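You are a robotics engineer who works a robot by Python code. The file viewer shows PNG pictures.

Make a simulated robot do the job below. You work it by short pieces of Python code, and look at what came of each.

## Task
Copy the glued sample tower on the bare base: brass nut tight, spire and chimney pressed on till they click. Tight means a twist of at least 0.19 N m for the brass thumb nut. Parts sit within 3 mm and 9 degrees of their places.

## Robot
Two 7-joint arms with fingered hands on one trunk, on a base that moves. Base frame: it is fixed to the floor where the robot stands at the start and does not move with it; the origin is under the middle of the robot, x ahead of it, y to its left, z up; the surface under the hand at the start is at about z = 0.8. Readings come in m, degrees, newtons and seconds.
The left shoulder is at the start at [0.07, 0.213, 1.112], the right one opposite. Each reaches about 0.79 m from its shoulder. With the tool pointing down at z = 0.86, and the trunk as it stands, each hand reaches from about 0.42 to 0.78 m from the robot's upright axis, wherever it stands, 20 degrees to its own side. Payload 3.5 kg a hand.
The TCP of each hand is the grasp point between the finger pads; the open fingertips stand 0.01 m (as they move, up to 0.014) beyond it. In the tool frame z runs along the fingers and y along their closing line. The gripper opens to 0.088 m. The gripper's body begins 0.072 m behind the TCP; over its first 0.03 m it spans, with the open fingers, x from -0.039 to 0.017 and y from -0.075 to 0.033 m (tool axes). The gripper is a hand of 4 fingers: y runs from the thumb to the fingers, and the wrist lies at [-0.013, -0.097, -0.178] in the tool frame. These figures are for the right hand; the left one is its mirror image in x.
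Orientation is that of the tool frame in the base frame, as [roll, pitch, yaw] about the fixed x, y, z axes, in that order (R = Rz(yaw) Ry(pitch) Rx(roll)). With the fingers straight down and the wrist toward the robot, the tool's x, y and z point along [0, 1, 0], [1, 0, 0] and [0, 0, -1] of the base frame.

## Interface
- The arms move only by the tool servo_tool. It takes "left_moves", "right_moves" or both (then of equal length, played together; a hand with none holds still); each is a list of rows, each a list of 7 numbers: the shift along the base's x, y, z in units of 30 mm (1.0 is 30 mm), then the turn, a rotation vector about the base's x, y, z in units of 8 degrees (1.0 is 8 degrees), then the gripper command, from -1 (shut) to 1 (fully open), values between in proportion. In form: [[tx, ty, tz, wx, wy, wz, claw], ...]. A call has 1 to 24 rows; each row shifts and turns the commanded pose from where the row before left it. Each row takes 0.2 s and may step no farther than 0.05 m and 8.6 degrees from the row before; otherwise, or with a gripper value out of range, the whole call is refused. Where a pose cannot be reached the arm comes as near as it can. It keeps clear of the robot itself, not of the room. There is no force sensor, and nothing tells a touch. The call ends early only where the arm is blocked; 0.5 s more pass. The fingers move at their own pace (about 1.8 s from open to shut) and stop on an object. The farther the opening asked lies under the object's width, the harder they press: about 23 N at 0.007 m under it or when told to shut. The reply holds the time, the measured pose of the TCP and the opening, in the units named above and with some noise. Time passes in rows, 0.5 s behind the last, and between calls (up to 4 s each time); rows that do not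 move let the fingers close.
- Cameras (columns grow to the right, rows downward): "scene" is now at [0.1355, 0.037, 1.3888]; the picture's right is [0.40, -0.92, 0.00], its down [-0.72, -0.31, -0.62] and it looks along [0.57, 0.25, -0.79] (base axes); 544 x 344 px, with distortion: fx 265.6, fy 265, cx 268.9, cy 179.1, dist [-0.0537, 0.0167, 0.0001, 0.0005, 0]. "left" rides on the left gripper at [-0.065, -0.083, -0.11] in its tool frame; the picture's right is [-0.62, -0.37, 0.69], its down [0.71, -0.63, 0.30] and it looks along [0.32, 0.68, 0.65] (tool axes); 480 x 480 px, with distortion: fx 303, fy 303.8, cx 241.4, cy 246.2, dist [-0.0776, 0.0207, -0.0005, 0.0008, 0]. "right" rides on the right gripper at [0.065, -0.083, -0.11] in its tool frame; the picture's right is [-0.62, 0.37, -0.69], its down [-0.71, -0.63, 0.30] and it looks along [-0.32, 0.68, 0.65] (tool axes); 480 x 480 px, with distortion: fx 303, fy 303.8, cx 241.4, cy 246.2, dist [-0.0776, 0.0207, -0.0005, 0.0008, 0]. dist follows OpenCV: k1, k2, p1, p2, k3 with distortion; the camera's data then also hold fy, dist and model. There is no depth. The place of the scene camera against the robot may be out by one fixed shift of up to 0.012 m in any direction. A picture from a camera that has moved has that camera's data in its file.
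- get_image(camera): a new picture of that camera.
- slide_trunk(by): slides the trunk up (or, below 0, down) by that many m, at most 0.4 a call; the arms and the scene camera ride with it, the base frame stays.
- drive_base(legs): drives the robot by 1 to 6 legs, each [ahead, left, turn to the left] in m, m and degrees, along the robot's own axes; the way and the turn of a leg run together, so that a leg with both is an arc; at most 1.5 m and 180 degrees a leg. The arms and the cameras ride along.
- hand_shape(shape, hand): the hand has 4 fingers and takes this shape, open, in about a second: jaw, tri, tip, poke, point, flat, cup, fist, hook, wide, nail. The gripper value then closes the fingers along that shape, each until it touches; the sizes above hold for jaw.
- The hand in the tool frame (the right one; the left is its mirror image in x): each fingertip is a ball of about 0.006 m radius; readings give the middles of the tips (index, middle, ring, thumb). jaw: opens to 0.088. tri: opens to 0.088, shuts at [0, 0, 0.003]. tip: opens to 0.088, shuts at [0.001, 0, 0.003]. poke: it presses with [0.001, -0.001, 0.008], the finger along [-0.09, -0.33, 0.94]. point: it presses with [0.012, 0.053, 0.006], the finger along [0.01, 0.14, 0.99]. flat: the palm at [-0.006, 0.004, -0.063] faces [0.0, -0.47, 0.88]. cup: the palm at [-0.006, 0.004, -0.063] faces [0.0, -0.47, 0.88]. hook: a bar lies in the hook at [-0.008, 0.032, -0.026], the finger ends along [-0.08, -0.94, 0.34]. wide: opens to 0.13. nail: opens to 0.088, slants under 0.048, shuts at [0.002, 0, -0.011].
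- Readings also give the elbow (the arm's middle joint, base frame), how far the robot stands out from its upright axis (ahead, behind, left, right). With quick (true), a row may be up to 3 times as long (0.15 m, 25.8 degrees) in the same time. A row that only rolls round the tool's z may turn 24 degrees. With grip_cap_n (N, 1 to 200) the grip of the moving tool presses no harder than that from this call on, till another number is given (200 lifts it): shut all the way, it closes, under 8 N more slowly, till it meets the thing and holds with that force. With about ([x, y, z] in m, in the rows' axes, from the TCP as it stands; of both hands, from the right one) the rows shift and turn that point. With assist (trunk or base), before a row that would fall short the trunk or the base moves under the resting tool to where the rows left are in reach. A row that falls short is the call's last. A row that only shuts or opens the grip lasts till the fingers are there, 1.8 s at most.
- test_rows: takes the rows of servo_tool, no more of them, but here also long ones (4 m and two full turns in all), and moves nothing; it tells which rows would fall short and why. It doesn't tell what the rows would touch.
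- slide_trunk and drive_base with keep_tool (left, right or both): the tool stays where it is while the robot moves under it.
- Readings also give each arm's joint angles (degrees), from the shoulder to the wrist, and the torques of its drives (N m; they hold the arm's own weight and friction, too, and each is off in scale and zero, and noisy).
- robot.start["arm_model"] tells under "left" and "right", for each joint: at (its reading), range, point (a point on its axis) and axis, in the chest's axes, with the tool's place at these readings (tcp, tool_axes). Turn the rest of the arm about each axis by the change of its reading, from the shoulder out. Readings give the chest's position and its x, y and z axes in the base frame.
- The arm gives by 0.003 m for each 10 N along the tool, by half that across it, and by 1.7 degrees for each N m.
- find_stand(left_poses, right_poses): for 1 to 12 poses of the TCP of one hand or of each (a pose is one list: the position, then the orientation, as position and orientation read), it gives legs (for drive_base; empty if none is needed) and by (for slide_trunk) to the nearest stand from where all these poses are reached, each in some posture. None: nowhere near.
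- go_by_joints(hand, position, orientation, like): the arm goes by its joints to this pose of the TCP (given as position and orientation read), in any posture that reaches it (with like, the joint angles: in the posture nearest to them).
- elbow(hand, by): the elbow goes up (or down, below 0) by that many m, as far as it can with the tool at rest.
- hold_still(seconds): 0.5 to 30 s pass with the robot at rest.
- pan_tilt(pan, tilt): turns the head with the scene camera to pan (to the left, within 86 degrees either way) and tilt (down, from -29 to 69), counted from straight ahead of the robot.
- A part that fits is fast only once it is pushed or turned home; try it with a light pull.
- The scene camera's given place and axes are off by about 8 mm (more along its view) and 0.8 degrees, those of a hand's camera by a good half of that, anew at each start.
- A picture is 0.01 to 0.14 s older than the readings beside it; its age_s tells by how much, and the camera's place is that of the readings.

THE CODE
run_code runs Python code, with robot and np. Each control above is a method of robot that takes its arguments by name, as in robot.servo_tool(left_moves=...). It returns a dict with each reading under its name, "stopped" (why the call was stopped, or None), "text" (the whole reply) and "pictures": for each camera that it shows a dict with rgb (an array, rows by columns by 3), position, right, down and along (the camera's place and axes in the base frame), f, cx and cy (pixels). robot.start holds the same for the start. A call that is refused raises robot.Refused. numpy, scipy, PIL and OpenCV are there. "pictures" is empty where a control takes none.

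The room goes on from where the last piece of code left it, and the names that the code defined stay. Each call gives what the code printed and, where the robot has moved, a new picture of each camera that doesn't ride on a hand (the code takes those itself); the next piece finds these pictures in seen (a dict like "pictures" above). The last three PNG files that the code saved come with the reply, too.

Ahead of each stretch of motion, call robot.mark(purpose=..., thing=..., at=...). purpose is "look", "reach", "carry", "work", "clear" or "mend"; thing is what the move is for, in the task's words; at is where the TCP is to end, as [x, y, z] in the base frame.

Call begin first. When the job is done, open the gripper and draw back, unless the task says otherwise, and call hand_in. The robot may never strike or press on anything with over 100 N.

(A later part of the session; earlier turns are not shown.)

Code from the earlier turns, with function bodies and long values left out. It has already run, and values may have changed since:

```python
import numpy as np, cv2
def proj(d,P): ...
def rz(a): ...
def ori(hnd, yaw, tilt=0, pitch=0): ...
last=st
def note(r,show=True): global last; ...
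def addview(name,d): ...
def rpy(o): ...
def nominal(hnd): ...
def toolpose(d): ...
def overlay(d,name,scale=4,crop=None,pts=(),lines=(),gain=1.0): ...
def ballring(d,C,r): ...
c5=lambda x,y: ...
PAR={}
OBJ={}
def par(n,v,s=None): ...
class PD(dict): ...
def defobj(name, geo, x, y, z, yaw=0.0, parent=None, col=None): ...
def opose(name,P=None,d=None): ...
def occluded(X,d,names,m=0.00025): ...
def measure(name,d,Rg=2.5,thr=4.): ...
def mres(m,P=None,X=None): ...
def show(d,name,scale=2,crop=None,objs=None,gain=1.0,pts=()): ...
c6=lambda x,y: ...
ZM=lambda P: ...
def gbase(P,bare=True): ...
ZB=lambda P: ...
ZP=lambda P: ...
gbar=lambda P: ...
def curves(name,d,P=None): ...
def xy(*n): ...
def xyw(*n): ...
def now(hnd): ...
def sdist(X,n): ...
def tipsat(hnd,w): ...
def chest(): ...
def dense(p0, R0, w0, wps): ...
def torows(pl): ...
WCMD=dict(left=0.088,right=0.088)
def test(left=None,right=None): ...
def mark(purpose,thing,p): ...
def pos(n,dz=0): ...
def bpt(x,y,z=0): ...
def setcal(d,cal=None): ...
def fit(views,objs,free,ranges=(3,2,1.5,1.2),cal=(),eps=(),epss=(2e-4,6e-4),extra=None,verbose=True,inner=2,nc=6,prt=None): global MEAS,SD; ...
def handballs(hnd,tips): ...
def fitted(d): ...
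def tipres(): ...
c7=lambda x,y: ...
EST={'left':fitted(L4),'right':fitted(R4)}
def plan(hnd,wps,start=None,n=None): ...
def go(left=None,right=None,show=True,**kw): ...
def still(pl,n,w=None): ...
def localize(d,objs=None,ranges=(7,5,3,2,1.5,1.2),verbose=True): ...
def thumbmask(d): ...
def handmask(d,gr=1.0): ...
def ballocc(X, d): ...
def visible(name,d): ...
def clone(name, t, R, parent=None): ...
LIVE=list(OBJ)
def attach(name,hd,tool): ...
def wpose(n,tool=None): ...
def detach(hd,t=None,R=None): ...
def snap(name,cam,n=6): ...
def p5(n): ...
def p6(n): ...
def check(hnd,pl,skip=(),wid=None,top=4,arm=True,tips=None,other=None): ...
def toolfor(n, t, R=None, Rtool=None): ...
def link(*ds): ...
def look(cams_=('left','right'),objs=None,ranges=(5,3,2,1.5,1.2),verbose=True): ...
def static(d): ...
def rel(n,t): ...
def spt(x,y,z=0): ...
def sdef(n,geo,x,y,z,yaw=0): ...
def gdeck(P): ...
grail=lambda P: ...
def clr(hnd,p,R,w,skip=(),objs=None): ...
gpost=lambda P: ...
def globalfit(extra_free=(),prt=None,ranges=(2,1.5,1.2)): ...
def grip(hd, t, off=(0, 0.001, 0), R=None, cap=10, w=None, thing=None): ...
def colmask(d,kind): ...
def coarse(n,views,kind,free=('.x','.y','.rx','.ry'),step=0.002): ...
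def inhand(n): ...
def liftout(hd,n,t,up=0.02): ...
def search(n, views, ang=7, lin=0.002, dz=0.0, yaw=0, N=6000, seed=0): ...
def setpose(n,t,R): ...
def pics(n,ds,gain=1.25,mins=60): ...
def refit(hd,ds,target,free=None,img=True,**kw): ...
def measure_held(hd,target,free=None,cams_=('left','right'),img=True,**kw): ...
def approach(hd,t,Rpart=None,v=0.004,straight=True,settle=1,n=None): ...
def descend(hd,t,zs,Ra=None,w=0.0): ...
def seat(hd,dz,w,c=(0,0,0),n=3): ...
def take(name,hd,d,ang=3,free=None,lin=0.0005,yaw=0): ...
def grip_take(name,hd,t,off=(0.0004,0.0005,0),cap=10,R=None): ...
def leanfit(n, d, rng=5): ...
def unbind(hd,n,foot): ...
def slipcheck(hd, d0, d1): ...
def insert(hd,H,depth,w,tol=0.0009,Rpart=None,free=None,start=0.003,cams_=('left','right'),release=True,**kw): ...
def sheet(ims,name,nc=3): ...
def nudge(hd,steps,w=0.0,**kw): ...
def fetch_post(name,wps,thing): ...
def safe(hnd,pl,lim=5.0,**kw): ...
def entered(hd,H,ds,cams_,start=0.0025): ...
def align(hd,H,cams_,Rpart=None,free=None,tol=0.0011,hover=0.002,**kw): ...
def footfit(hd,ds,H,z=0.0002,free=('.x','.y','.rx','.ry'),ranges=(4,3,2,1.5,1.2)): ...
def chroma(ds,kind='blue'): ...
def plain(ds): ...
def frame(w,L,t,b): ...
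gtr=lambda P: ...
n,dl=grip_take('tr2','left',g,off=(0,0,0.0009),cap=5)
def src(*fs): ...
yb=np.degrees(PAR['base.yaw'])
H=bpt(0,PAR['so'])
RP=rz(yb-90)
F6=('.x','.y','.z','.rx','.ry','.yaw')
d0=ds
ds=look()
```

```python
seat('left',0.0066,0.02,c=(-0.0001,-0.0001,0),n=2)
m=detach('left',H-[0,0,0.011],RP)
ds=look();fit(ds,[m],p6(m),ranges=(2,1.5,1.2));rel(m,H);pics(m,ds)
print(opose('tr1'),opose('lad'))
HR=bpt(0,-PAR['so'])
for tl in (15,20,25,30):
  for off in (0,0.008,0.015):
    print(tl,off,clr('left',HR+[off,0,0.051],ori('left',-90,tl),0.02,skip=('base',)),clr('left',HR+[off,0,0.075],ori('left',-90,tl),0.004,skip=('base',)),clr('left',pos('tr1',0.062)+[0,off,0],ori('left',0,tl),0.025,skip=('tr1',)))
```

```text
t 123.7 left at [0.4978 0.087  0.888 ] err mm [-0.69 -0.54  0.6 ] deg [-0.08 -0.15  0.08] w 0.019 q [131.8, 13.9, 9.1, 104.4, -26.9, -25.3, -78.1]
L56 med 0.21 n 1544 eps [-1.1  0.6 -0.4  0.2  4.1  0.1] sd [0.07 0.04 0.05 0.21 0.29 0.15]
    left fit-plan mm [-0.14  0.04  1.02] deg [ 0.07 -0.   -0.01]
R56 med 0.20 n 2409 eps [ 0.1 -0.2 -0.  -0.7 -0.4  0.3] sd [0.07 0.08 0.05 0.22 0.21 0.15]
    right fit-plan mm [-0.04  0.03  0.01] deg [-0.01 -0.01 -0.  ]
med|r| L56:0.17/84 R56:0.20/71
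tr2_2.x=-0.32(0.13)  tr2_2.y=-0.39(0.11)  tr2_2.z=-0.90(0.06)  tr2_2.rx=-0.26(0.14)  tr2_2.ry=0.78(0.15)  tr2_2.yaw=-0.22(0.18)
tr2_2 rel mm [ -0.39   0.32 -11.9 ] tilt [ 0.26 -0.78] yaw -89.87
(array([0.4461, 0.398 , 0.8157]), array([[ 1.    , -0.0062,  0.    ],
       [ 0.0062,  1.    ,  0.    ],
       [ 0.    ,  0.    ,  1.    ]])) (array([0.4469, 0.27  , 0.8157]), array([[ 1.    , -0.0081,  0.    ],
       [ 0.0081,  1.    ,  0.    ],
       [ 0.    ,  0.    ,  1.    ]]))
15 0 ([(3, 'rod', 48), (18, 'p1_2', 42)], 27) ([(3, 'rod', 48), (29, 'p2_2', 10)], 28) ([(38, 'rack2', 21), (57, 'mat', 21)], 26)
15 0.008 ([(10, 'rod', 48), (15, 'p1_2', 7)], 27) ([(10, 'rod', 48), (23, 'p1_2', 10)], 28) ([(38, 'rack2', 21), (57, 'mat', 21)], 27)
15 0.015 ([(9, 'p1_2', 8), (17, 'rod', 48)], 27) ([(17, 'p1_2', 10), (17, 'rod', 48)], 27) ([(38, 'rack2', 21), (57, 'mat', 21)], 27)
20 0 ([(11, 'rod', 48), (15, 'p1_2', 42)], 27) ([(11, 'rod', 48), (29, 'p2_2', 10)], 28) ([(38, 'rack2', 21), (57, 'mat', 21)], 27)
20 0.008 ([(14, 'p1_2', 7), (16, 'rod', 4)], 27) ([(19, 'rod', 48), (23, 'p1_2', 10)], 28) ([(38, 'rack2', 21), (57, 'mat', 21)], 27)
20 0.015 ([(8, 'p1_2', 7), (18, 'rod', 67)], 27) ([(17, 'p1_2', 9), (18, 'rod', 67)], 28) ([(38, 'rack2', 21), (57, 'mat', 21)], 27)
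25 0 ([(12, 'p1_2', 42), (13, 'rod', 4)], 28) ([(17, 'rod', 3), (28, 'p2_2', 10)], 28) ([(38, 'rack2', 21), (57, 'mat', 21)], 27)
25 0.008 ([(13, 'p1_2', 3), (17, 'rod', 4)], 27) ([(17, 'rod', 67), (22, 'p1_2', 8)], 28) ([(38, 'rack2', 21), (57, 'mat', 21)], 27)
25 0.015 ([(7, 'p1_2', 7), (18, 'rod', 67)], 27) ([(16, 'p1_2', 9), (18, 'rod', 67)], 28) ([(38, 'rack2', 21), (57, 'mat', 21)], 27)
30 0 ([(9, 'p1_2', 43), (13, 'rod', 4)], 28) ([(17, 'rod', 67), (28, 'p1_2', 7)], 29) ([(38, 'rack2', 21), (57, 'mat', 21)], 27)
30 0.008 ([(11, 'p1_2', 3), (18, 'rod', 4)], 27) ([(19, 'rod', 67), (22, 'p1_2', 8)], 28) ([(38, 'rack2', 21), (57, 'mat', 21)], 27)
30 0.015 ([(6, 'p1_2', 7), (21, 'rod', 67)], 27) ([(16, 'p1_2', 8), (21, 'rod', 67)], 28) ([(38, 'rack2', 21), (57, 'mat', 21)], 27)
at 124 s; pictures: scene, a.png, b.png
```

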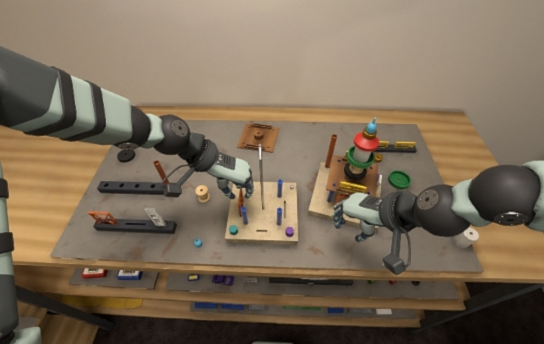

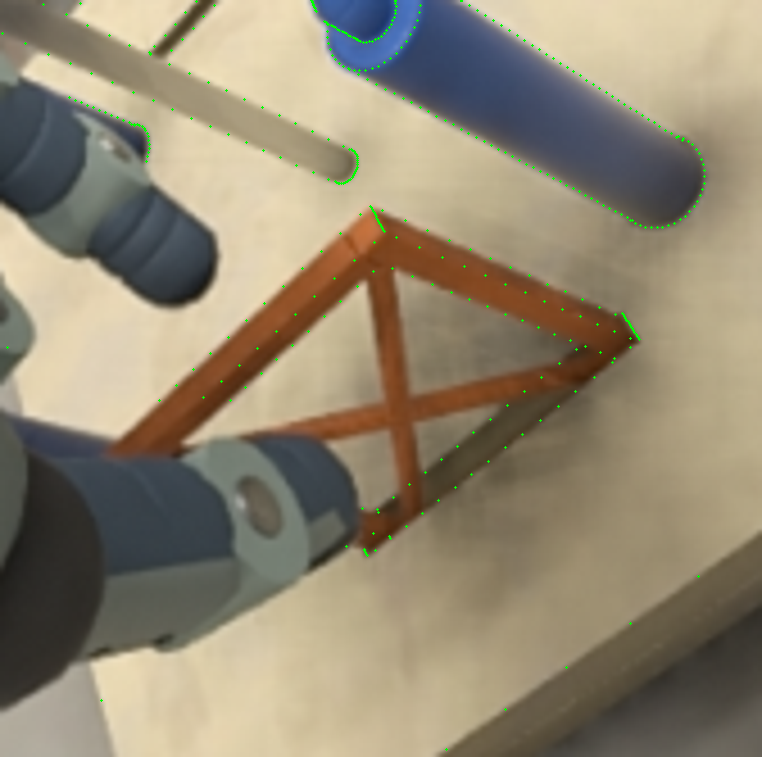

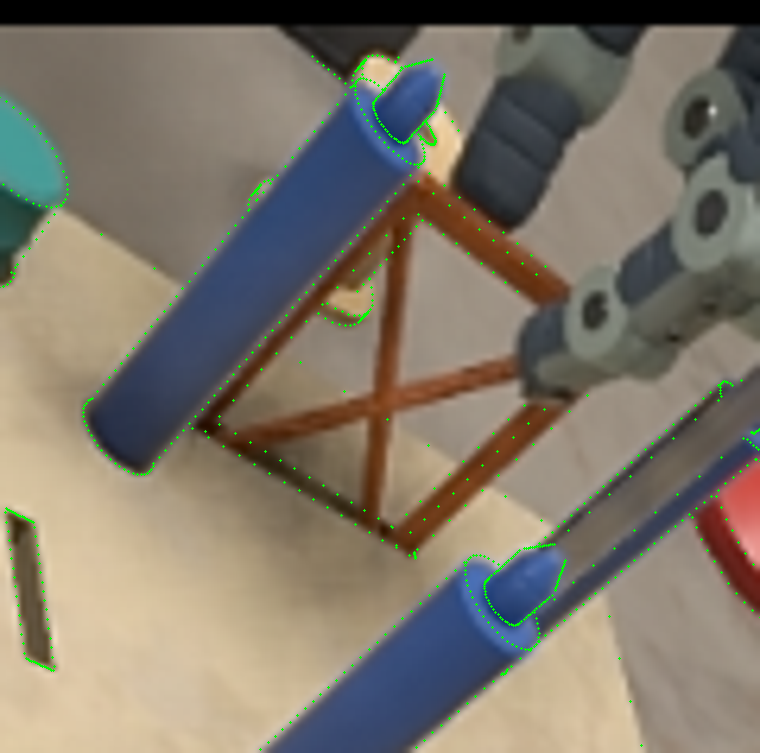

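```python
e=EST['left'][0];Rg=ori('left',0.3,25);OFFT=np.array([-0.0009,-0.0006,0.0035])
t,R=opose('tr1');tp=t+R@[0,0.004,0.060];g=tp-Rg@OFFT
pl=plan('left',[dict(p=e+[0,0.004,0.045],v=0.025,r=0.025),dict(p=[0.475,0.23,0.965],R=ori('left',-45,10),w=0.024,v=0.045,r=0.05),dict(p=g+[0,-0.01,0.05],R=Rg,v=0.045),dict(p=g+[0,0,0.012],v=0.02,r=0.008),dict(p=g+[0,0,0.001],v=0.012)])
pl=still(pl,1)
safe('left',pl,5,top=6)
mark('reach','second orange truss',g)
go(left=pl)
d,=look(('left',));fit([d],['tr1'],['tr1.x','tr1.y','tr1.rx','tr1.ry','tr1.yaw'],ranges=(2,1.5,1.2));pics('tr1',[d])
t,R=opose('tr1');tp=t+R@[0,0.004,0.060];print(EST['left'][1].T@(tp-EST['left'][0])*1e3,last['left_fingertips'])
```

```text
left rows 18 margin 7 err 0.0000 [('tr2_2', 8.5, 0, 21), ('tr1', 10.8, 16, 21), ('rod', 13.7, 0, 15), ('p3_4', 18.5, 0, 37), ('p4_2', 26.9, 0, 20), ('rack2', 39.5, 16, 21)]
t 128.1 left at [0.4475 0.4026 0.8795] err mm [ 0.85 -1.65  0.03] deg [ 0.34 -0.   -0.06] w 0.0224 q [150.4, 41.4, -42.6, 110.8, -39.5, -12.2, -36.5]
L57 med 0.15 n 1524 eps [ 0.   1.5 -0.1  0.9  0.4 -0.5] sd [0.05 0.04 0.05 0.16 0.21 0.15]
    left fit-plan mm [-0.1  -1.02 -0.74] deg [ 0.29 -0.04 -0.07]
med|r| L57:0.09/89
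tr1.x=445.72(1.27)  tr1.y=398.20(0.20)  tr1.rx=0.27(0.23)  tr1.ry=0.35(1.20)  tr1.yaw=0.61(0.22)
[ 0.0538 -0.5276  3.3162] [[-0.0004, 0.0184, 0.0024], [0.007, -0.0028, -0.0405], [0.0206, -0.0058, -0.0465], [0.0002, -0.0193, 0.0031]]
at 128 s; pictures: scene, a.png
```

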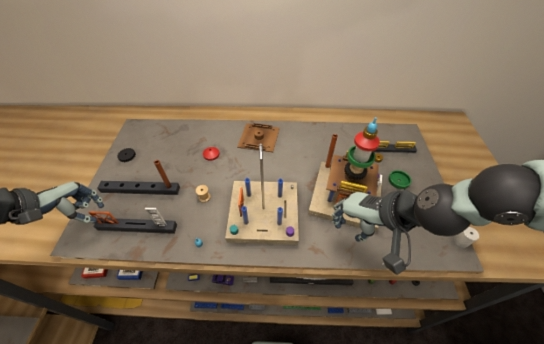

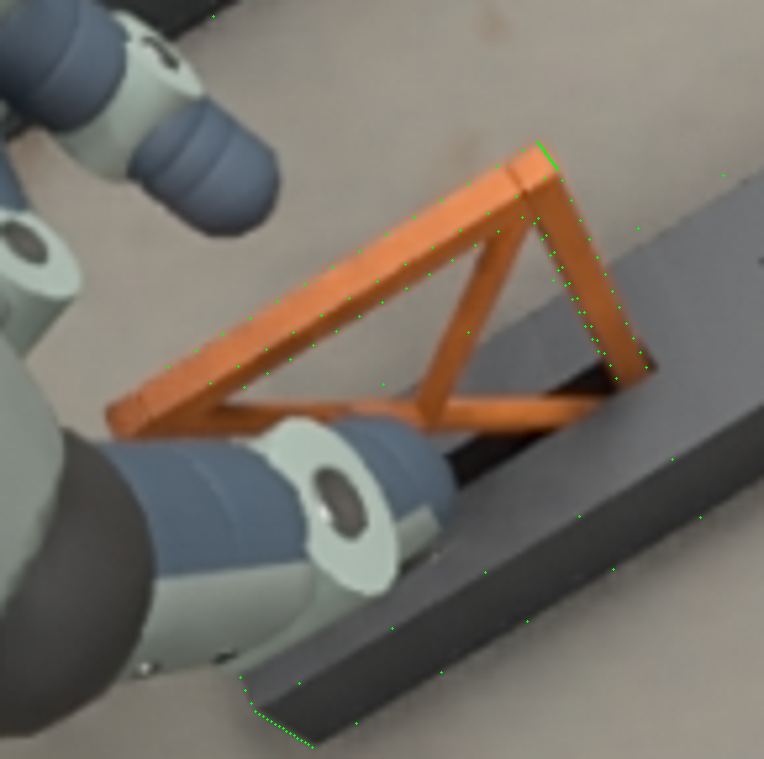

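```python
p,R=EST['left']
go(left=[(p,R,WCMD['left']),(p,R,0.0)],grip_cap_n=5);print(last['left_fingertips'])
d,=look(('left',),objs=[o for o in LIVE if o not in('tr1','stower') and not OBJ[o]['parent']]);n=take('tr1','left',d)
F6=('.x','.y','.z','.rx','.ry','.yaw')
fit([d],[n],[n+'.rx',n+'.ry',n+'.yaw',n+'.x',n+'.y'],ranges=(2,1.5,1.2));inhand(n);print(wpose(n));pics(n,[d]);dg=d
```

```text
t 129.4 left at [0.4475 0.4029 0.8795] err mm [ 0.91 -0.38  0.76] deg [0.06 0.04 0.02] w 0.0 q [150.4, 41.4, -42.6, 110.7, -39.5, -12.2, -36.5]
[[-0.0005, 0.0056, 0.0027], [0.0071, -0.0032, -0.0415], [0.0213, -0.0063, -0.0476], [0.0002, -0.0058, 0.0035]]
L58 med 0.14 n 1457 eps [ 0.4  0.5 -0.9  1.1  0.2 -0.5] sd [0.07 0.05 0.05 0.16 0.23 0.16]
    left fit-plan mm [-0.1  -0.59  1.03] deg [ 0.01 -0.01  0.01]
tr1_1 origin in hand [22.73 -0.82 60.09] axis at tips [-3.86 -0.38] lean [-24.19   0.4 ]
med|r| L58:0.17/73
tr1_1.rx=0.23(0.22)  tr1_1.ry=2.14(1.10)  tr1_1.yaw=-0.84(0.41)  tr1_1.x=-1.24(1.13)  tr1_1.y=0.08(0.19)
tr1_1 origin in hand [22.79 -2.06 60.05] axis at tips [-4.03  0.74] lean [-24.36   2.54]
(array([0.4445, 0.3983, 0.8157]), array([[ 0.999 ,  0.0041,  0.0435],
       [-0.0037,  1.    , -0.0082],
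       [-0.0436,  0.008 ,  0.999 ]]))
at 129 s; pictures: scene, a.png
```

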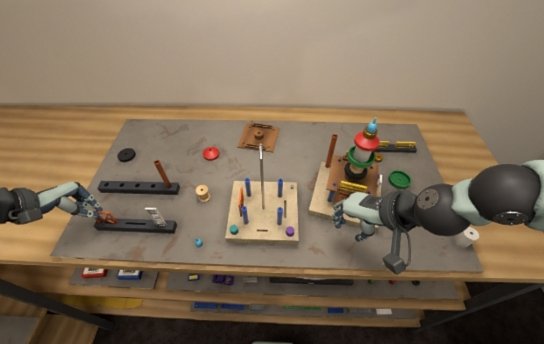

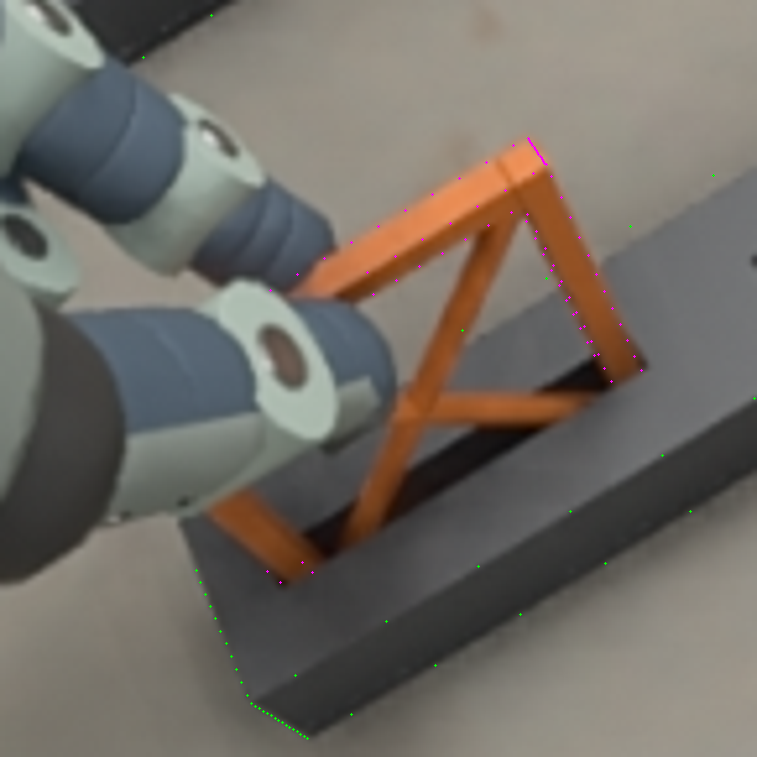

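```python
H=HR;RP=rz(yb-90)
a,Ra=toolfor(n,H+[0,0,0.008],R=RP);print(H,a,np.round(Ra,3))
e=EST['left'][0]
w1=np.array([0.548,0.10,0.985])
wp1=[dict(p=e+[0,0,0.026],v=0.012,r=0.004),dict(p=[0.458,0.385,0.975],v=0.035,r=0.035),dict(p=[0.495,0.26,0.998],R=ori('left',-40,25),v=0.045,r=0.05),dict(p=w1,R=Ra,v=0.045)]
pl=still(plan('left',wp1),0)
check('left',pl,top=8,skip=('rack2',));test(left=pl)
wp2=[dict(p=[0.545,0.0,0.982],v=0.035,r=0.03),dict(p=a+[0.002,-0.008,0.068],v=0.02,r=0.015),dict(p=a+[0,-0.004,0.02],v=0.02,r=0.01),dict(p=a,v=0.01)]
pl2=plan('left',wp2,start=(w1,Ra,0.0));check('left',pl2,top=8);test(left=pl+pl2[1:])
```

```text
[ 0.4987 -0.0142  0.8358] [ 0.5036 -0.0133  0.9078] [[ 0.905  0.014 -0.425]
 [-0.006 -0.999 -0.046]
 [-0.425  0.044 -0.904]]
left rows 17 margin 16 err 0.0000 [('mat', 14.2, 1, 'part'), ('p3_4', 28.2, 16, 'part'), ('lad', 28.5, 7, 'part'), ('tr2_2', 36.3, 16, 'part'), ('chim', 43.2, 10, 'part'), ('rod', 61.1, 16, 'part'), ('p4_2', 63.6, 16, 'part'), ('spool', 80.4, 13, 'part')]
left every row is in reach
left fingertips at the last pose, as now bent (base frame): [[0.468, 0.297, 0.983], [0.487, 0.317, 1.019], [0.5, 0.326, 1.019], [0.464, 0.308, 0.982]]
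left rows 11 margin 25 err 0.0000 [('base', 8.0, 10, 'part'), ('p2_2', 12.2, 10, 'part'), ('p1_2', 12.3, 10, 'part'), ('rod', 16.3, 2, 'part'), ('p3_4', 19.1, 1, 'part'), ('purple_2', 30.2, 9, 'part'), ('mat', 31.8, 10, 'part'), ('pin', 37.4, 10, 'part')]
left every row is in reach
left fingertips at the last pose, as now bent (base frame): [[0.47, 0.175, 0.905], [0.49, 0.195, 0.941], [0.503, 0.204, 0.942], [0.466, 0.186, 0.904]]
at 129 s; pictures: scene
```

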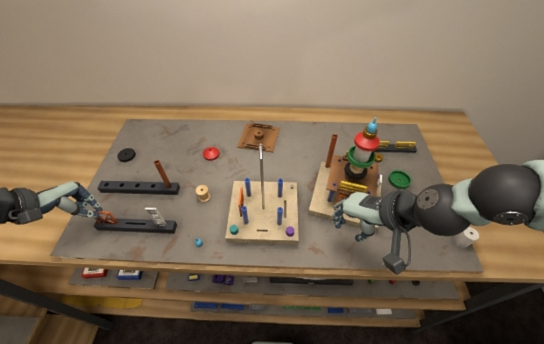

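```python
mark('carry','second orange truss',a-[0,0,0.02])
go(left=pl)
ds=measure_held('left',H,free=F6,cams_=('left','scene'),ang=6,lin=0.001,yaw=5)
show(ds[0],'c.png',1.7,gain=1.2)
```

```text
t 133.9 left at [0.5473 0.1003 0.9849] err mm [-0.66  0.32 -0.14] deg [-0.31  0.08  0.22] w 0.0 q [109.4, 17.2, 28.9, 50.0, -59.4, -80.8, -22.3]
L59 med 0.20 n 2071 eps [-0.7  0.4 -0.3 -1.6  0.7  0.2] sd [0.08 0.09 0.06 0.3  0.27 0.17]
    left fit-plan mm [ 0.21  0.77 -0.1 ] deg [-0.21  0.06  0.22]
S59 med 0.22 n 4080 eps [-0.  -0.5  0.  -0.7 -0.  -0.1] sd [0.23 0.37 0.17 0.53 0.34 0.22]
med|r| L59:0.14/145 S59:0.25/192
tr1_1.x=-0.19(0.08)  tr1_1.y=0.21(0.06)  tr1_1.z=1.52(0.18)  tr1_1.rx=-0.19(0.10)  tr1_1.ry=0.09(0.07)  tr1_1.yaw=-1.90(0.16)
tr1_1 origin in hand [22.04  0.51 58.75] axis at tips [-3.46  0.86] lean [-23.83   0.32]
tr1_1 rel mm [ 44.49 111.33  86.7 ] tilt [0.62 2.43] yaw -93.88
[[-0.0005, 0.0065, 0.0038], [0.0072, -0.0038, -0.0483], [0.0218, -0.004, -0.0539], [0.0005, -0.005, 0.0031]]
at 134 s; pictures: scene, a.png, b.png, c.png
```

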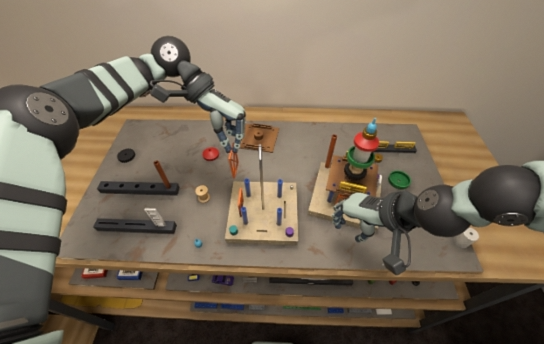

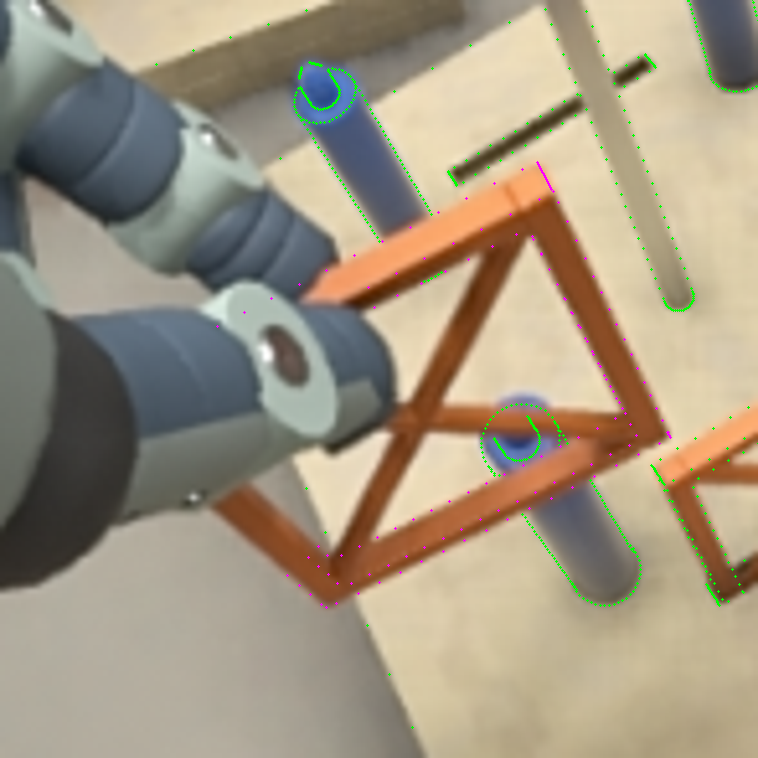

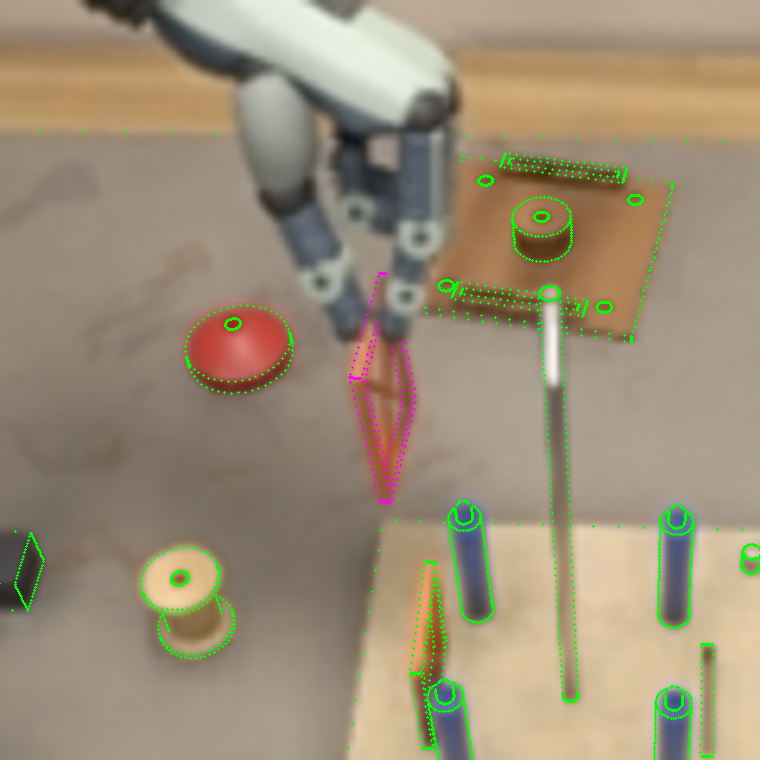

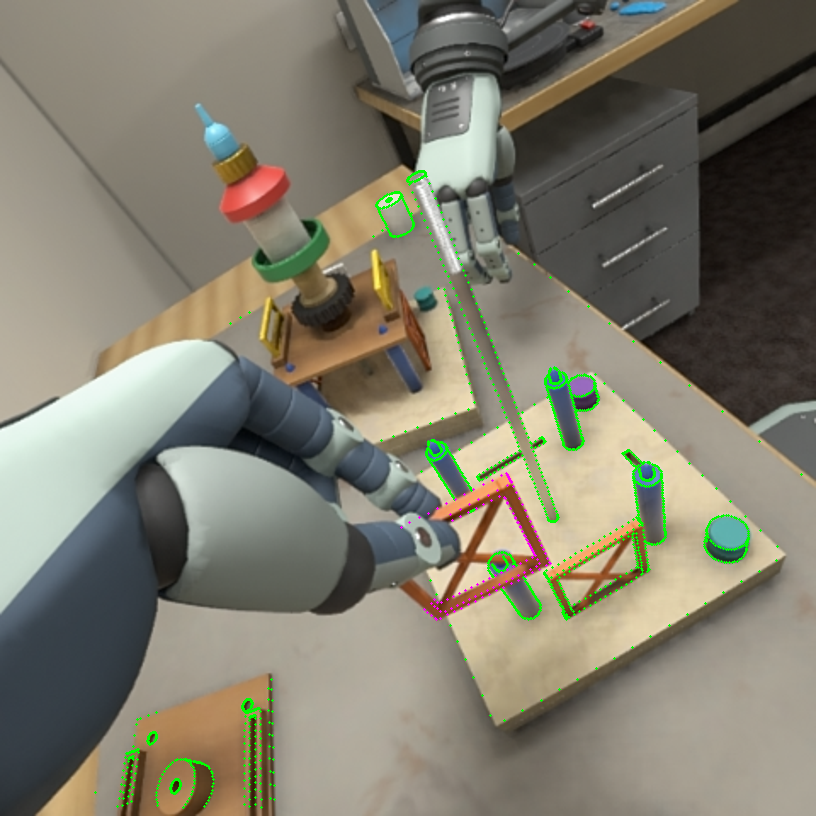

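```python
D59=ds
a,Ra=toolfor(n,H+[0,0,0.008],R=RP);print(a,np.round(Ra,3))
wp2=[dict(p=[0.546,0.0,0.982],R=Ra,v=0.035,r=0.03),dict(p=a+[0.002,-0.008,0.068],v=0.02,r=0.015),dict(p=a+[0,-0.004,0.02],v=0.02,r=0.01),dict(p=a,v=0.01)]
pl2=still(plan('left',wp2),1);safe('left',pl2,7,top=8);test(left=pl2)
go(left=pl2)
ds=measure_held('left',H,free=F6,ang=2,lin=0.001,yaw=2)
```

```text
[ 0.503  -0.0129  0.9063] [[ 0.906  0.092 -0.414]
 [ 0.081 -0.996 -0.043]
 [-0.416  0.006 -0.909]]
left rows 12 margin 22 err 0.0000 [('base', 8.0, 10, 'part'), ('p2_2', 12.2, 10, 'part'), ('p1_2', 12.3, 10, 'part'), ('rod', 17.0, 10, 2), ('p3_4', 20.6, 1, 'part'), ('purple_2', 30.2, 9, 'part'), ('mat', 31.8, 10, 'part'), ('pin', 37.4, 10, 'part')]
left every row is in reach
left fingertips at the last pose, as now bent (base frame): [[0.47, 0.174, 0.904], [0.491, 0.196, 0.947], [0.505, 0.204, 0.946], [0.466, 0.185, 0.903]]
t 137.0 left at [ 0.5026 -0.013   0.9067] err mm [-0.35 -0.06  0.33] deg [ 0.3   0.   -0.23] w 0.0 q [116.5, -3.6, 7.6, 70.3, -56.2, -44.6, -27.8]
L60 med 0.19 n 771 eps [ 0.8  0.8 -0.1  0.9 -3.9  1.3] sd [0.07 0.07 0.05 0.34 0.38 0.29]
    left fit-plan mm [-0.25  0.48 -0.11] deg [ 0.16 -0.18 -0.18]
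R60 med 0.20 n 2288 eps [ 0.3  0.1 -0.4 -0.7  1.1  0.1] sd [0.07 0.08 0.05 0.22 0.21 0.14]
    right fit-plan mm [ 0.08 -0.53 -0.08] deg [0.05 0.   0.01]
med|r| L60:0.16/141 R60:0.22/179
tr1_1.x=-0.33(0.04)  tr1_1.y=-0.53(0.06)  tr1_1.z=-0.62(0.04)  tr1_1.rx=-0.42(0.09)  tr1_1.ry=0.25(0.06)  tr1_1.yaw=0.78(0.12)
tr1_1 origin in hand [22.27  0.86 59.36] axis at tips [-3.58  1.29] lean [-23.89   0.4 ]
tr1_1 rel mm [-0.06  0.31  7.23] tilt [-0.24 -0.24] yaw -89.51
[[-0.0007, 0.0061, 0.0034], [0.0072, -0.0038, -0.0483], [0.0218, -0.004, -0.0539], [0.0005, -0.005, 0.0031]]
at 137 s; pictures: scene, a.png, b.png
```

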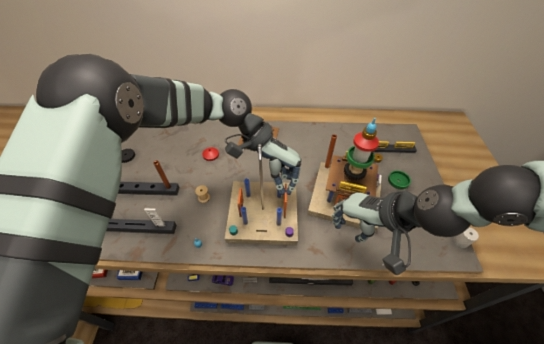

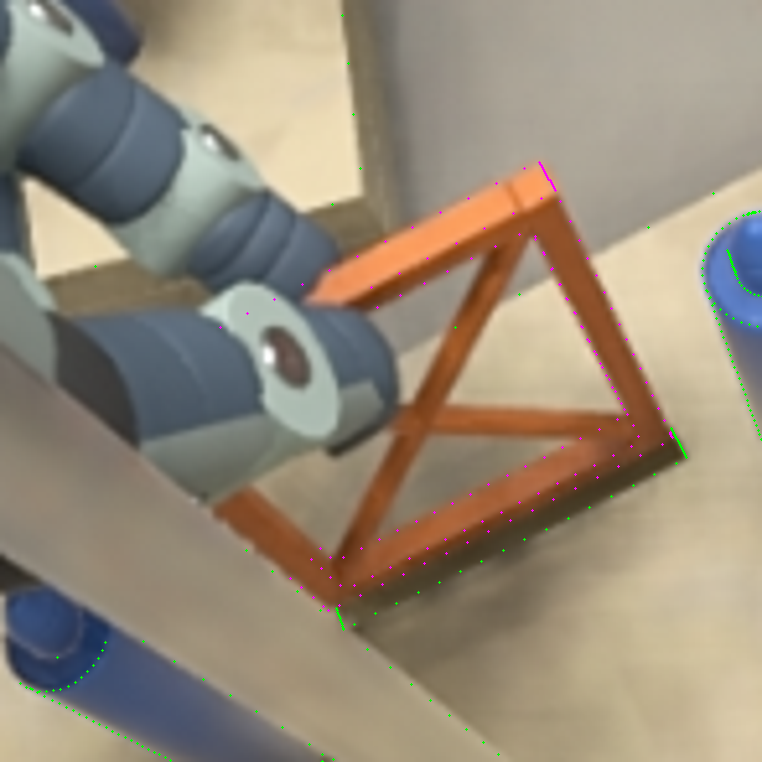

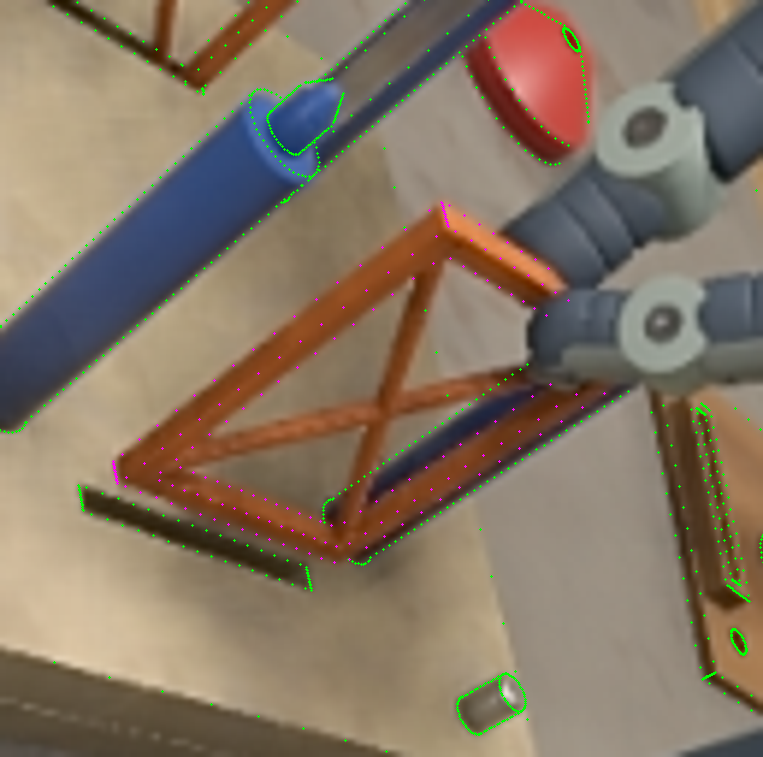

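```python
approach('left',H+[0,0,0.0015],straight=False,n=2)
ds=look();r=rel(n,H)
if abs(r[0])<0.0012 and abs(r[1])<0.0012:
    d0=ds;c=-0.7*r*1e3;print(last['left_joint torques'])
    nudge('left',[(c[0],c[1],-max(0,r[2]*1e3-1.0)),(0,0,-0.7),(0,0,-1.2),(0,0,-1.4)])
    ds=look();slipcheck('left',d0[0],ds[0]);rel(n,H);print(last['left_joint torques'])
pics(n,ds)
```

```text
t 137.7 left at [ 0.503  -0.0136  0.9015] err mm [ 0.24 -0.82  0.99] deg [0.07 0.12 0.05] w 0.0 q [115.8, -3.7, 7.4, 69.9, -56.0, -44.3, -28.2]
L61 med 0.21 n 734 eps [ 0.3  1.4 -1.2  0.9 -1.3  1.4] sd [0.08 0.07 0.05 0.35 0.38 0.32]
    left fit-plan mm [0.72 0.87 1.07] deg [-0.    0.03  0.01]
R61 med 0.20 n 2198 eps [ 0.3  0.  -0.4 -0.7  1.2  0.1] sd [0.07 0.08 0.05 0.22 0.21 0.14]
    right fit-plan mm [ 0.03  0.06 -0.04] deg [-0.01  0.01  0.  ]
tr1_1 rel mm [0.69 0.87 2.57] tilt [-0.21 -0.24] yaw -89.50
[22.91, 0.76, 1.21, -3.2, -0.52, 0.23, -0.05]
t 138.8 left at [ 0.5032 -0.0149  0.8967] err mm [ 0.24 -2.43 -0.04] deg [ 0.06 -0.02  0.03] w 0.0 q [115.2, -4.0, 7.3, 69.6, -55.8, -44.0, -28.5]
L62 med 0.19 n 717 eps [ 0.7  1.2 -1.5  0.7  0.2  0.9] sd [0.08 0.07 0.06 0.33 0.4  0.33]
    left fit-plan mm [ 0.06 -0.46  0.11] deg [ 0.03 -0.03 -0.03]
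R62 med 0.21 n 2160 eps [ 0.3  0.  -0.5 -0.8  1.3  0.1] sd [0.07 0.08 0.05 0.23 0.22 0.15]
    right fit-plan mm [-0.18  0.03  0.1 ] deg [-0.   -0.01 -0.  ]
slip px median 0.03 75% 0.10 n 119
tr1_1 rel mm [ 0.3  -0.16 -2.19] tilt [-0.24 -0.27] yaw -89.53
[22.99, 1.1, 1.43, -3.27, -0.53, 0.15, 0.01]
at 139 s; pictures: scene, a.png, b.png
```

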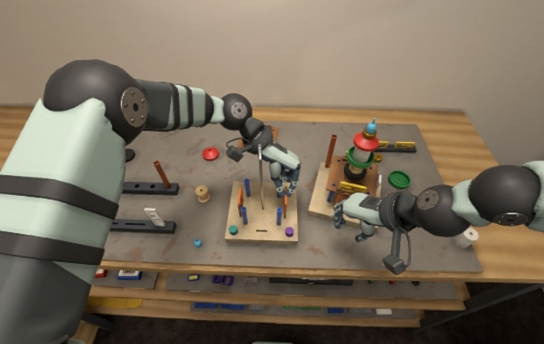

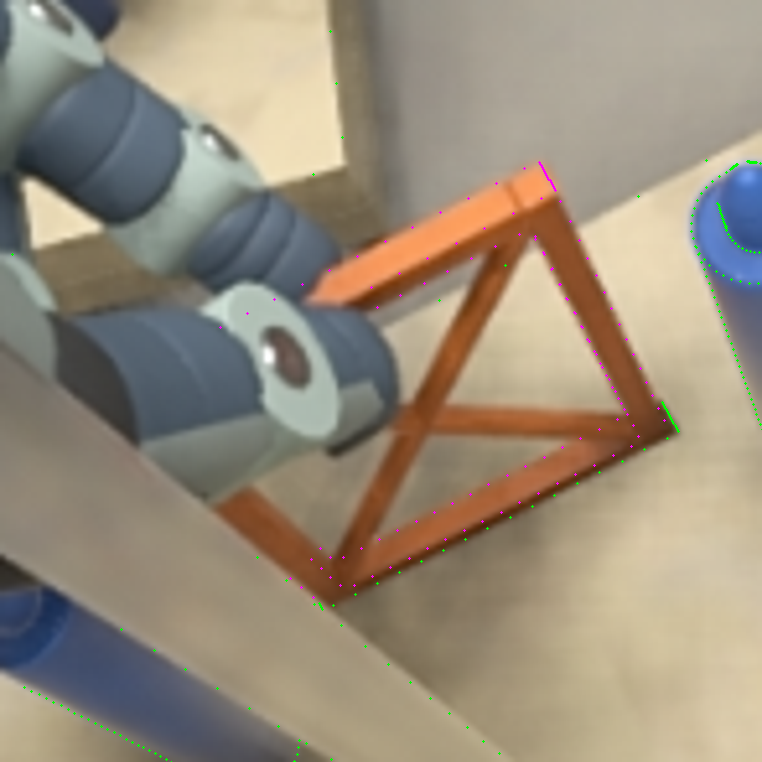

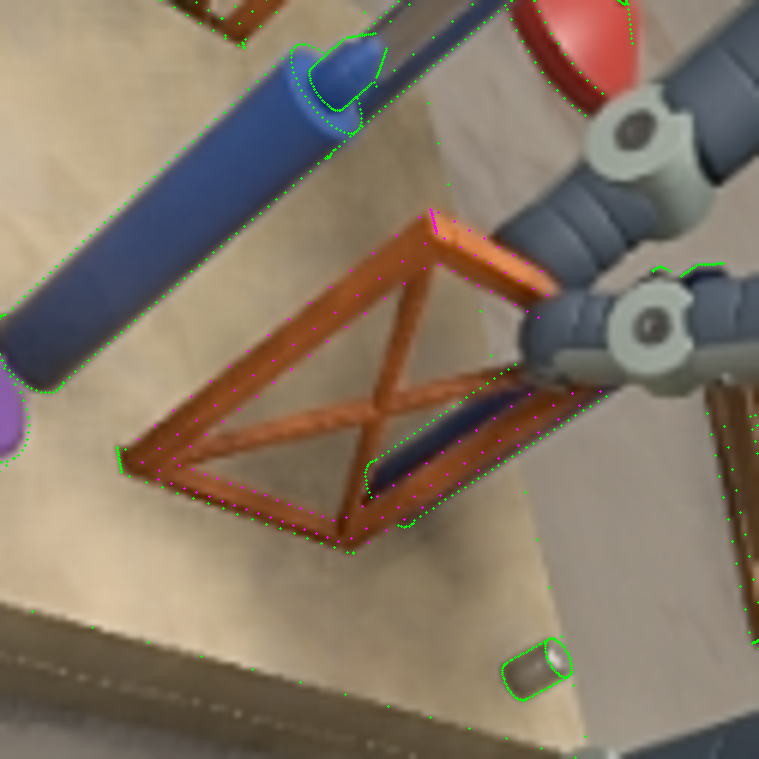

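```python
seat('left',0.0088,0.017,c=(-0.0002,0.0001,0),n=3)
m=detach('left',H-[0,0,0.012],RP)
ds=look();fit(ds,[m],p6(m),ranges=(2,1.5,1.2));rel(m,H);pics(m,ds[1:])
d=D59[0];uv=proj(d,np.array([[*pos('rod')[:2],1.03]]))[0];show(d,'b.png',8,(uv[0]-45,uv[1]-45,uv[0]+45,uv[1]+45),objs=[])
print(OBJ['rod']['geo'](PAR),opose('rod'),{k:PAR[k] for k in PAR if k.startswith('rod')})
print({k:round(PAR[k]*1e3,2) for k in ['ds','dt','hubr','hubh','hr','ph','dhr','dro','dsw','dsl','dsh','dsi','dsil']})
print(OBJ['p1_2']['geo'](PAR),opose('p1_2')[0])
d=D59[0];uv=proj(d,pos('deck')[None])[0];print(uv)
show(d,'c.png',4,(40,370,200,480),objs=[])
```

```text
t 141.1 left at [ 0.5028 -0.0141  0.8878] err mm [-0.11 -1.27 -0.17] deg [ 0.07  0.13 -0.  ] w 0.0147 q [114.1, -4.2, 6.9, 69.4, -55.5, -43.4, -29.3]
L63 med 0.28 n 793 eps [ 0.6  1.5 -0.7  0.8 -1.9  1.3] sd [0.07 0.06 0.05 0.35 0.4  0.33]
    left fit-plan mm [ 0.26  0.22 -0.63] deg [-0.01  0.02 -0.01]
R63 med 0.21 n 2296 eps [ 0.3  0.  -0.4 -0.9  1.2  0.2] sd [0.07 0.08 0.05 0.22 0.23 0.14]
    right fit-plan mm [ 0.13 -0.   -0.1 ] deg [ 0.    0.01 -0.  ]
med|r| L63:0.11/91 R63:0.15/114
tr1_2.x=-0.38(0.15)  tr1_2.y=0.55(0.09)  tr1_2.z=0.08(0.04)  tr1_2.rx=0.22(0.12)  tr1_2.ry=0.30(0.15)  tr1_2.yaw=1.00(0.13)
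tr1_2 rel mm [  0.55   0.38 -11.92] tilt [-0.22 -0.3 ] yaw -88.65
[('rev', 0, 0, [(np.float64(0.002788790361973544), 0), (np.float64(0.002788790361973544), 0.06), (np.float64(0.002788790361973544), 0.12), (np.float64(0.002788790361973544), 0.17), (np.float64(0.002788790361973544), np.float64(0.20924841877074643))], (1, 2, 3))] (array([0.4983, 0.0368, 0.8358]), array([[1., 0., 0.],
       [0., 1., 0.],
       [0., 0., 1.]])) {'rodr': np.float64(0.002788790361973544), 'rodz': 1.045, 'rod.x': np.float64(0.4983309985318903), 'rod.y': np.float64(0.036776932972215), 'rod.yaw': 0.0, 'rod.rx': 0.0, 'rod.ry': 0.0}
{'ds': np.float64(53.81), 'dt': np.float64(3.88), 'hubr': np.float64(13.76), 'hubh': np.float64(19.84), 'hr': np.float64(3.38), 'ph': np.float64(37.95), 'dhr': np.float64(3.52), 'dro': np.float64(46.83), 'dsw': np.float64(5.47), 'dsl': np.float64(30.88), 'dsh': np.float64(10.81), 'dsi': np.float64(2.13), 'dsil': np.float64(27.54)}
[('rev', 0, 0, [(np.float64(0.0058860206474010985), 0), (np.float64(0.0058860206474010985), 0.023), (np.float64(0.0058860206474010985), 0.046), (np.float64(0.0058860206474010985), np.float64(0.06961647916957757))], (1, 2)), ('rev', 0, 0, [(0.0029, np.float64(0.06961647916957757)), (0.0029, np.float64(0.07503577753861984)), (0.001, np.float64(0.07850071369069313))], (1, 2))] [ 0.5366 -0.0008  0.8246]
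[116.6491 464.424 ]
at 141 s; pictures: scene, a.png, b.png, c.png
```

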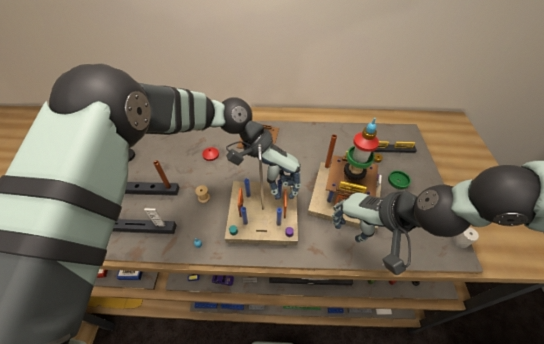

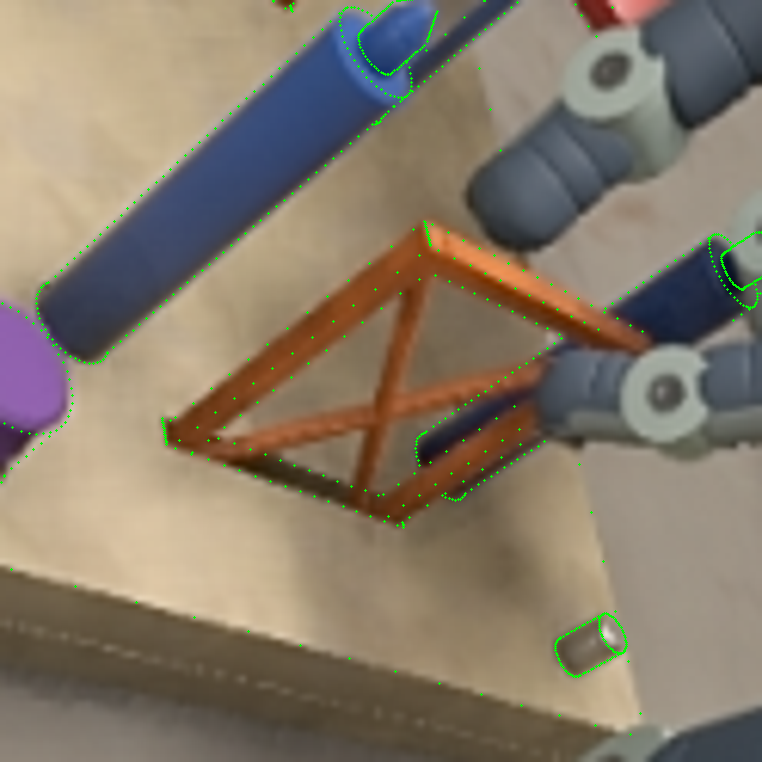

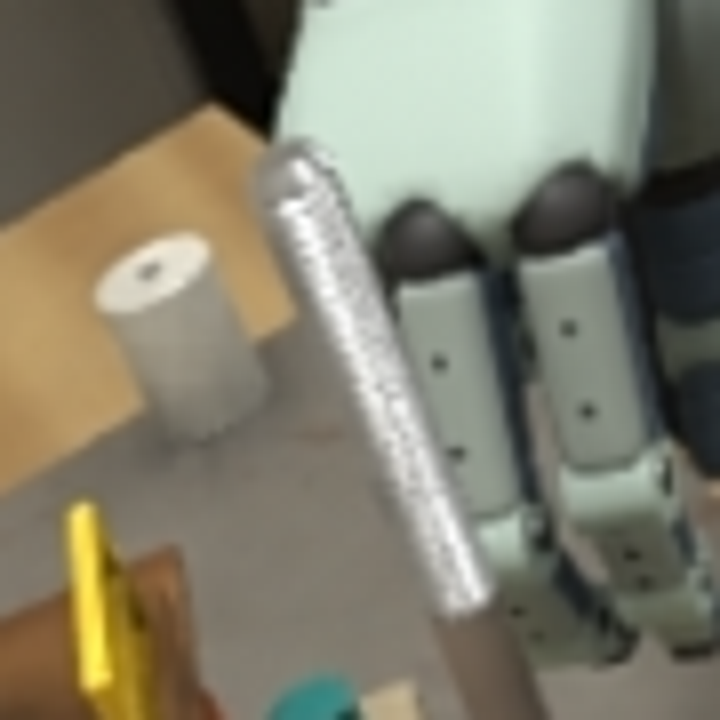

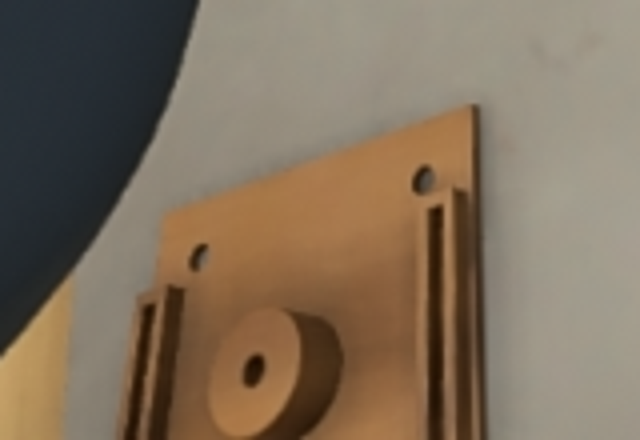

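```python
d=D59[0];uv=proj(d,np.array([[*pos('rod')[:2],1.03]]))[0];c0=np.array([int(uv[0]-45),int(uv[1]-45)])
for nm,px in (('ballc',(298,184)),('thread end',(468,608))):
    q=c0+np.array(px)/8-0.44;zs=np.linspace(0.98,1.06,801);U=proj(d,np.c_[np.tile(pos('rod')[:2],(801,1)),zs]);i=np.linalg.norm(U-q,axis=1).argmin();print(nm,zs[i],np.linalg.norm(U[i]-q))
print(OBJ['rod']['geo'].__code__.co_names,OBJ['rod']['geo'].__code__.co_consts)
t=pos('deck');ROD=pos('rod')
for tl in (25,30,35):
  for yaw in (5,15,25,35):
    Rg=ori('left',yaw,tl);g=t+[0,0,0.0145]-Rg@[0,0,0.003]
    Rp=rz(-80.75)@Rg;gp=ROD+[0,0,0.058+0.0145]-Rp@[0,0,0.003];gh=gp+[0,0,0.16]
    B=handballs('left',tipsat('left',0.027));B=B[np.r_[0:10,22:len(B)]];X=g+B[:,:3]@Rg.T;dd=sdist(X,'deck')-B[:,3]
    print(tl,yaw,'deck clr %.1f (%d)'%(dd[10:].min()*1e3,dd[10:].argmin()+22),clr('left',g,Rg,0.04,skip=('deck',))[1],clr('left',gp,Rp,0.027,objs=['rod']),clr('left',gh,Rp,0.027,objs=['rod'])[1])
print(last['left_fingertips'])
```

```text
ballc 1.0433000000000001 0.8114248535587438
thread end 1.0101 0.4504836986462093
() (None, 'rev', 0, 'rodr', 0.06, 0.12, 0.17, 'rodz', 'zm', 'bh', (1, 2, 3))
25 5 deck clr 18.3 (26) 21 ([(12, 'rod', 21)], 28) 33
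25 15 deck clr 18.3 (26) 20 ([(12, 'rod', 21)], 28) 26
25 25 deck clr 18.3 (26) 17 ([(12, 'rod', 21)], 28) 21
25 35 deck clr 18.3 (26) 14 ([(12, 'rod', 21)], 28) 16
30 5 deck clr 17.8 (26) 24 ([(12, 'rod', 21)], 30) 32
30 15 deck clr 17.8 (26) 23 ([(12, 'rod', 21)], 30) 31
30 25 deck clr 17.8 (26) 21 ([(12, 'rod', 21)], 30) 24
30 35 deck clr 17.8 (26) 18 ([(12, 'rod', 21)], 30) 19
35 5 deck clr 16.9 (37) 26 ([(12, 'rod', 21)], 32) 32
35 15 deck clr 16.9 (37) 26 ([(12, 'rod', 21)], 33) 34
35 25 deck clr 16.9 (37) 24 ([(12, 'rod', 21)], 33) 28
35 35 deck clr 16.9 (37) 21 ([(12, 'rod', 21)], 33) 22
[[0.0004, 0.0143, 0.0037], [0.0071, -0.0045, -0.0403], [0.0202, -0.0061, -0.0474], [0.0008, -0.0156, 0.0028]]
at 141 s; pictures: none, as the robot has not moved
```

```python
PAR['rodz']=1.0463
OBJ['rod']['geo']=lambda P:[('rev',0,0,[(P['rodr'],0),(P['rodr'],0.06),(P['rodr'],0.12),(P['rodr'],0.17),(P['rodr'],P['rodz']-P['zm']-P['bh']-0.003)],(1,2,3,4)),('ball',np.array([0,0,P['rodz']-P['zm']-P['bh']-0.003]),P['rodr'])]
try:
    print(len(curves('rod',D59[0])[0]))
except Exception as ex:
    print('ERR',ex)
print(OBJ['stower']['geo'](PAR))
e=EST['left'][0];Rg=ori('left',10,35);t=pos('deck');tp=t+[0,0,0.0145];g=tp-Rg@[0,-0.0005,0.003]
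pl=plan('left',[dict(p=e+[0.002,-0.002,0.048],v=0.02,r=0.02),dict(p=[0.585,-0.005,0.94],R=ori('left',-75,27),v=0.035,r=0.04),dict(p=g+[-0.015,-0.003,0.045],R=Rg,w=0.044,v=0.04,r=0.025),dict(p=g+[0,0,0.012],v=0.02,r=0.008),dict(p=g+[0,0,0.001],v=0.012)])
pl=still(pl,1)
check('left',pl,top=7);test(left=pl)
```

```text
224
[('sbox', -0.056, 0.056, -0.056, 0.056, 0, 0.07), ('sbox', -0.056, 0.056, -0.033, 0.033, 0, 0.095), ('sbox', -0.018, 0.018, -0.065, -0.05, 0, 0.08), ('srev', 0, 0, [(0.032, 0.07), (0.032, 0.19), (0.01, 0.24)]), ('srev', 0.068, 0.066, [(0.009, 0), (0.009, 0.12)]), ('srev', -0.0625, -0.0625, [(0.011, 0), (0.011, 0.012)]), ('srev', 0.0625, -0.0625, [(0.011, 0), (0.011, 0.012)])]
left rows 20 margin 20 err 0.0000 [('deck', 4.8, 18, 21), ('tr1_2', 6.6, 0, 21), ('mat', 8.7, 18, 21), ('rod', 12.0, 0, 4), ('p1_2', 13.8, 0, 41), ('p2_2', 29.1, 0, 10), ('base', 46.1, 0, 21)]
left every row is in reach
left fingertips at the last pose, as now bent (base frame): [[0.693, 0.361, 0.826], [0.661, 0.377, 0.858], [0.651, 0.389, 0.855], [0.668, 0.345, 0.826]]
at 141 s; pictures: scene
```

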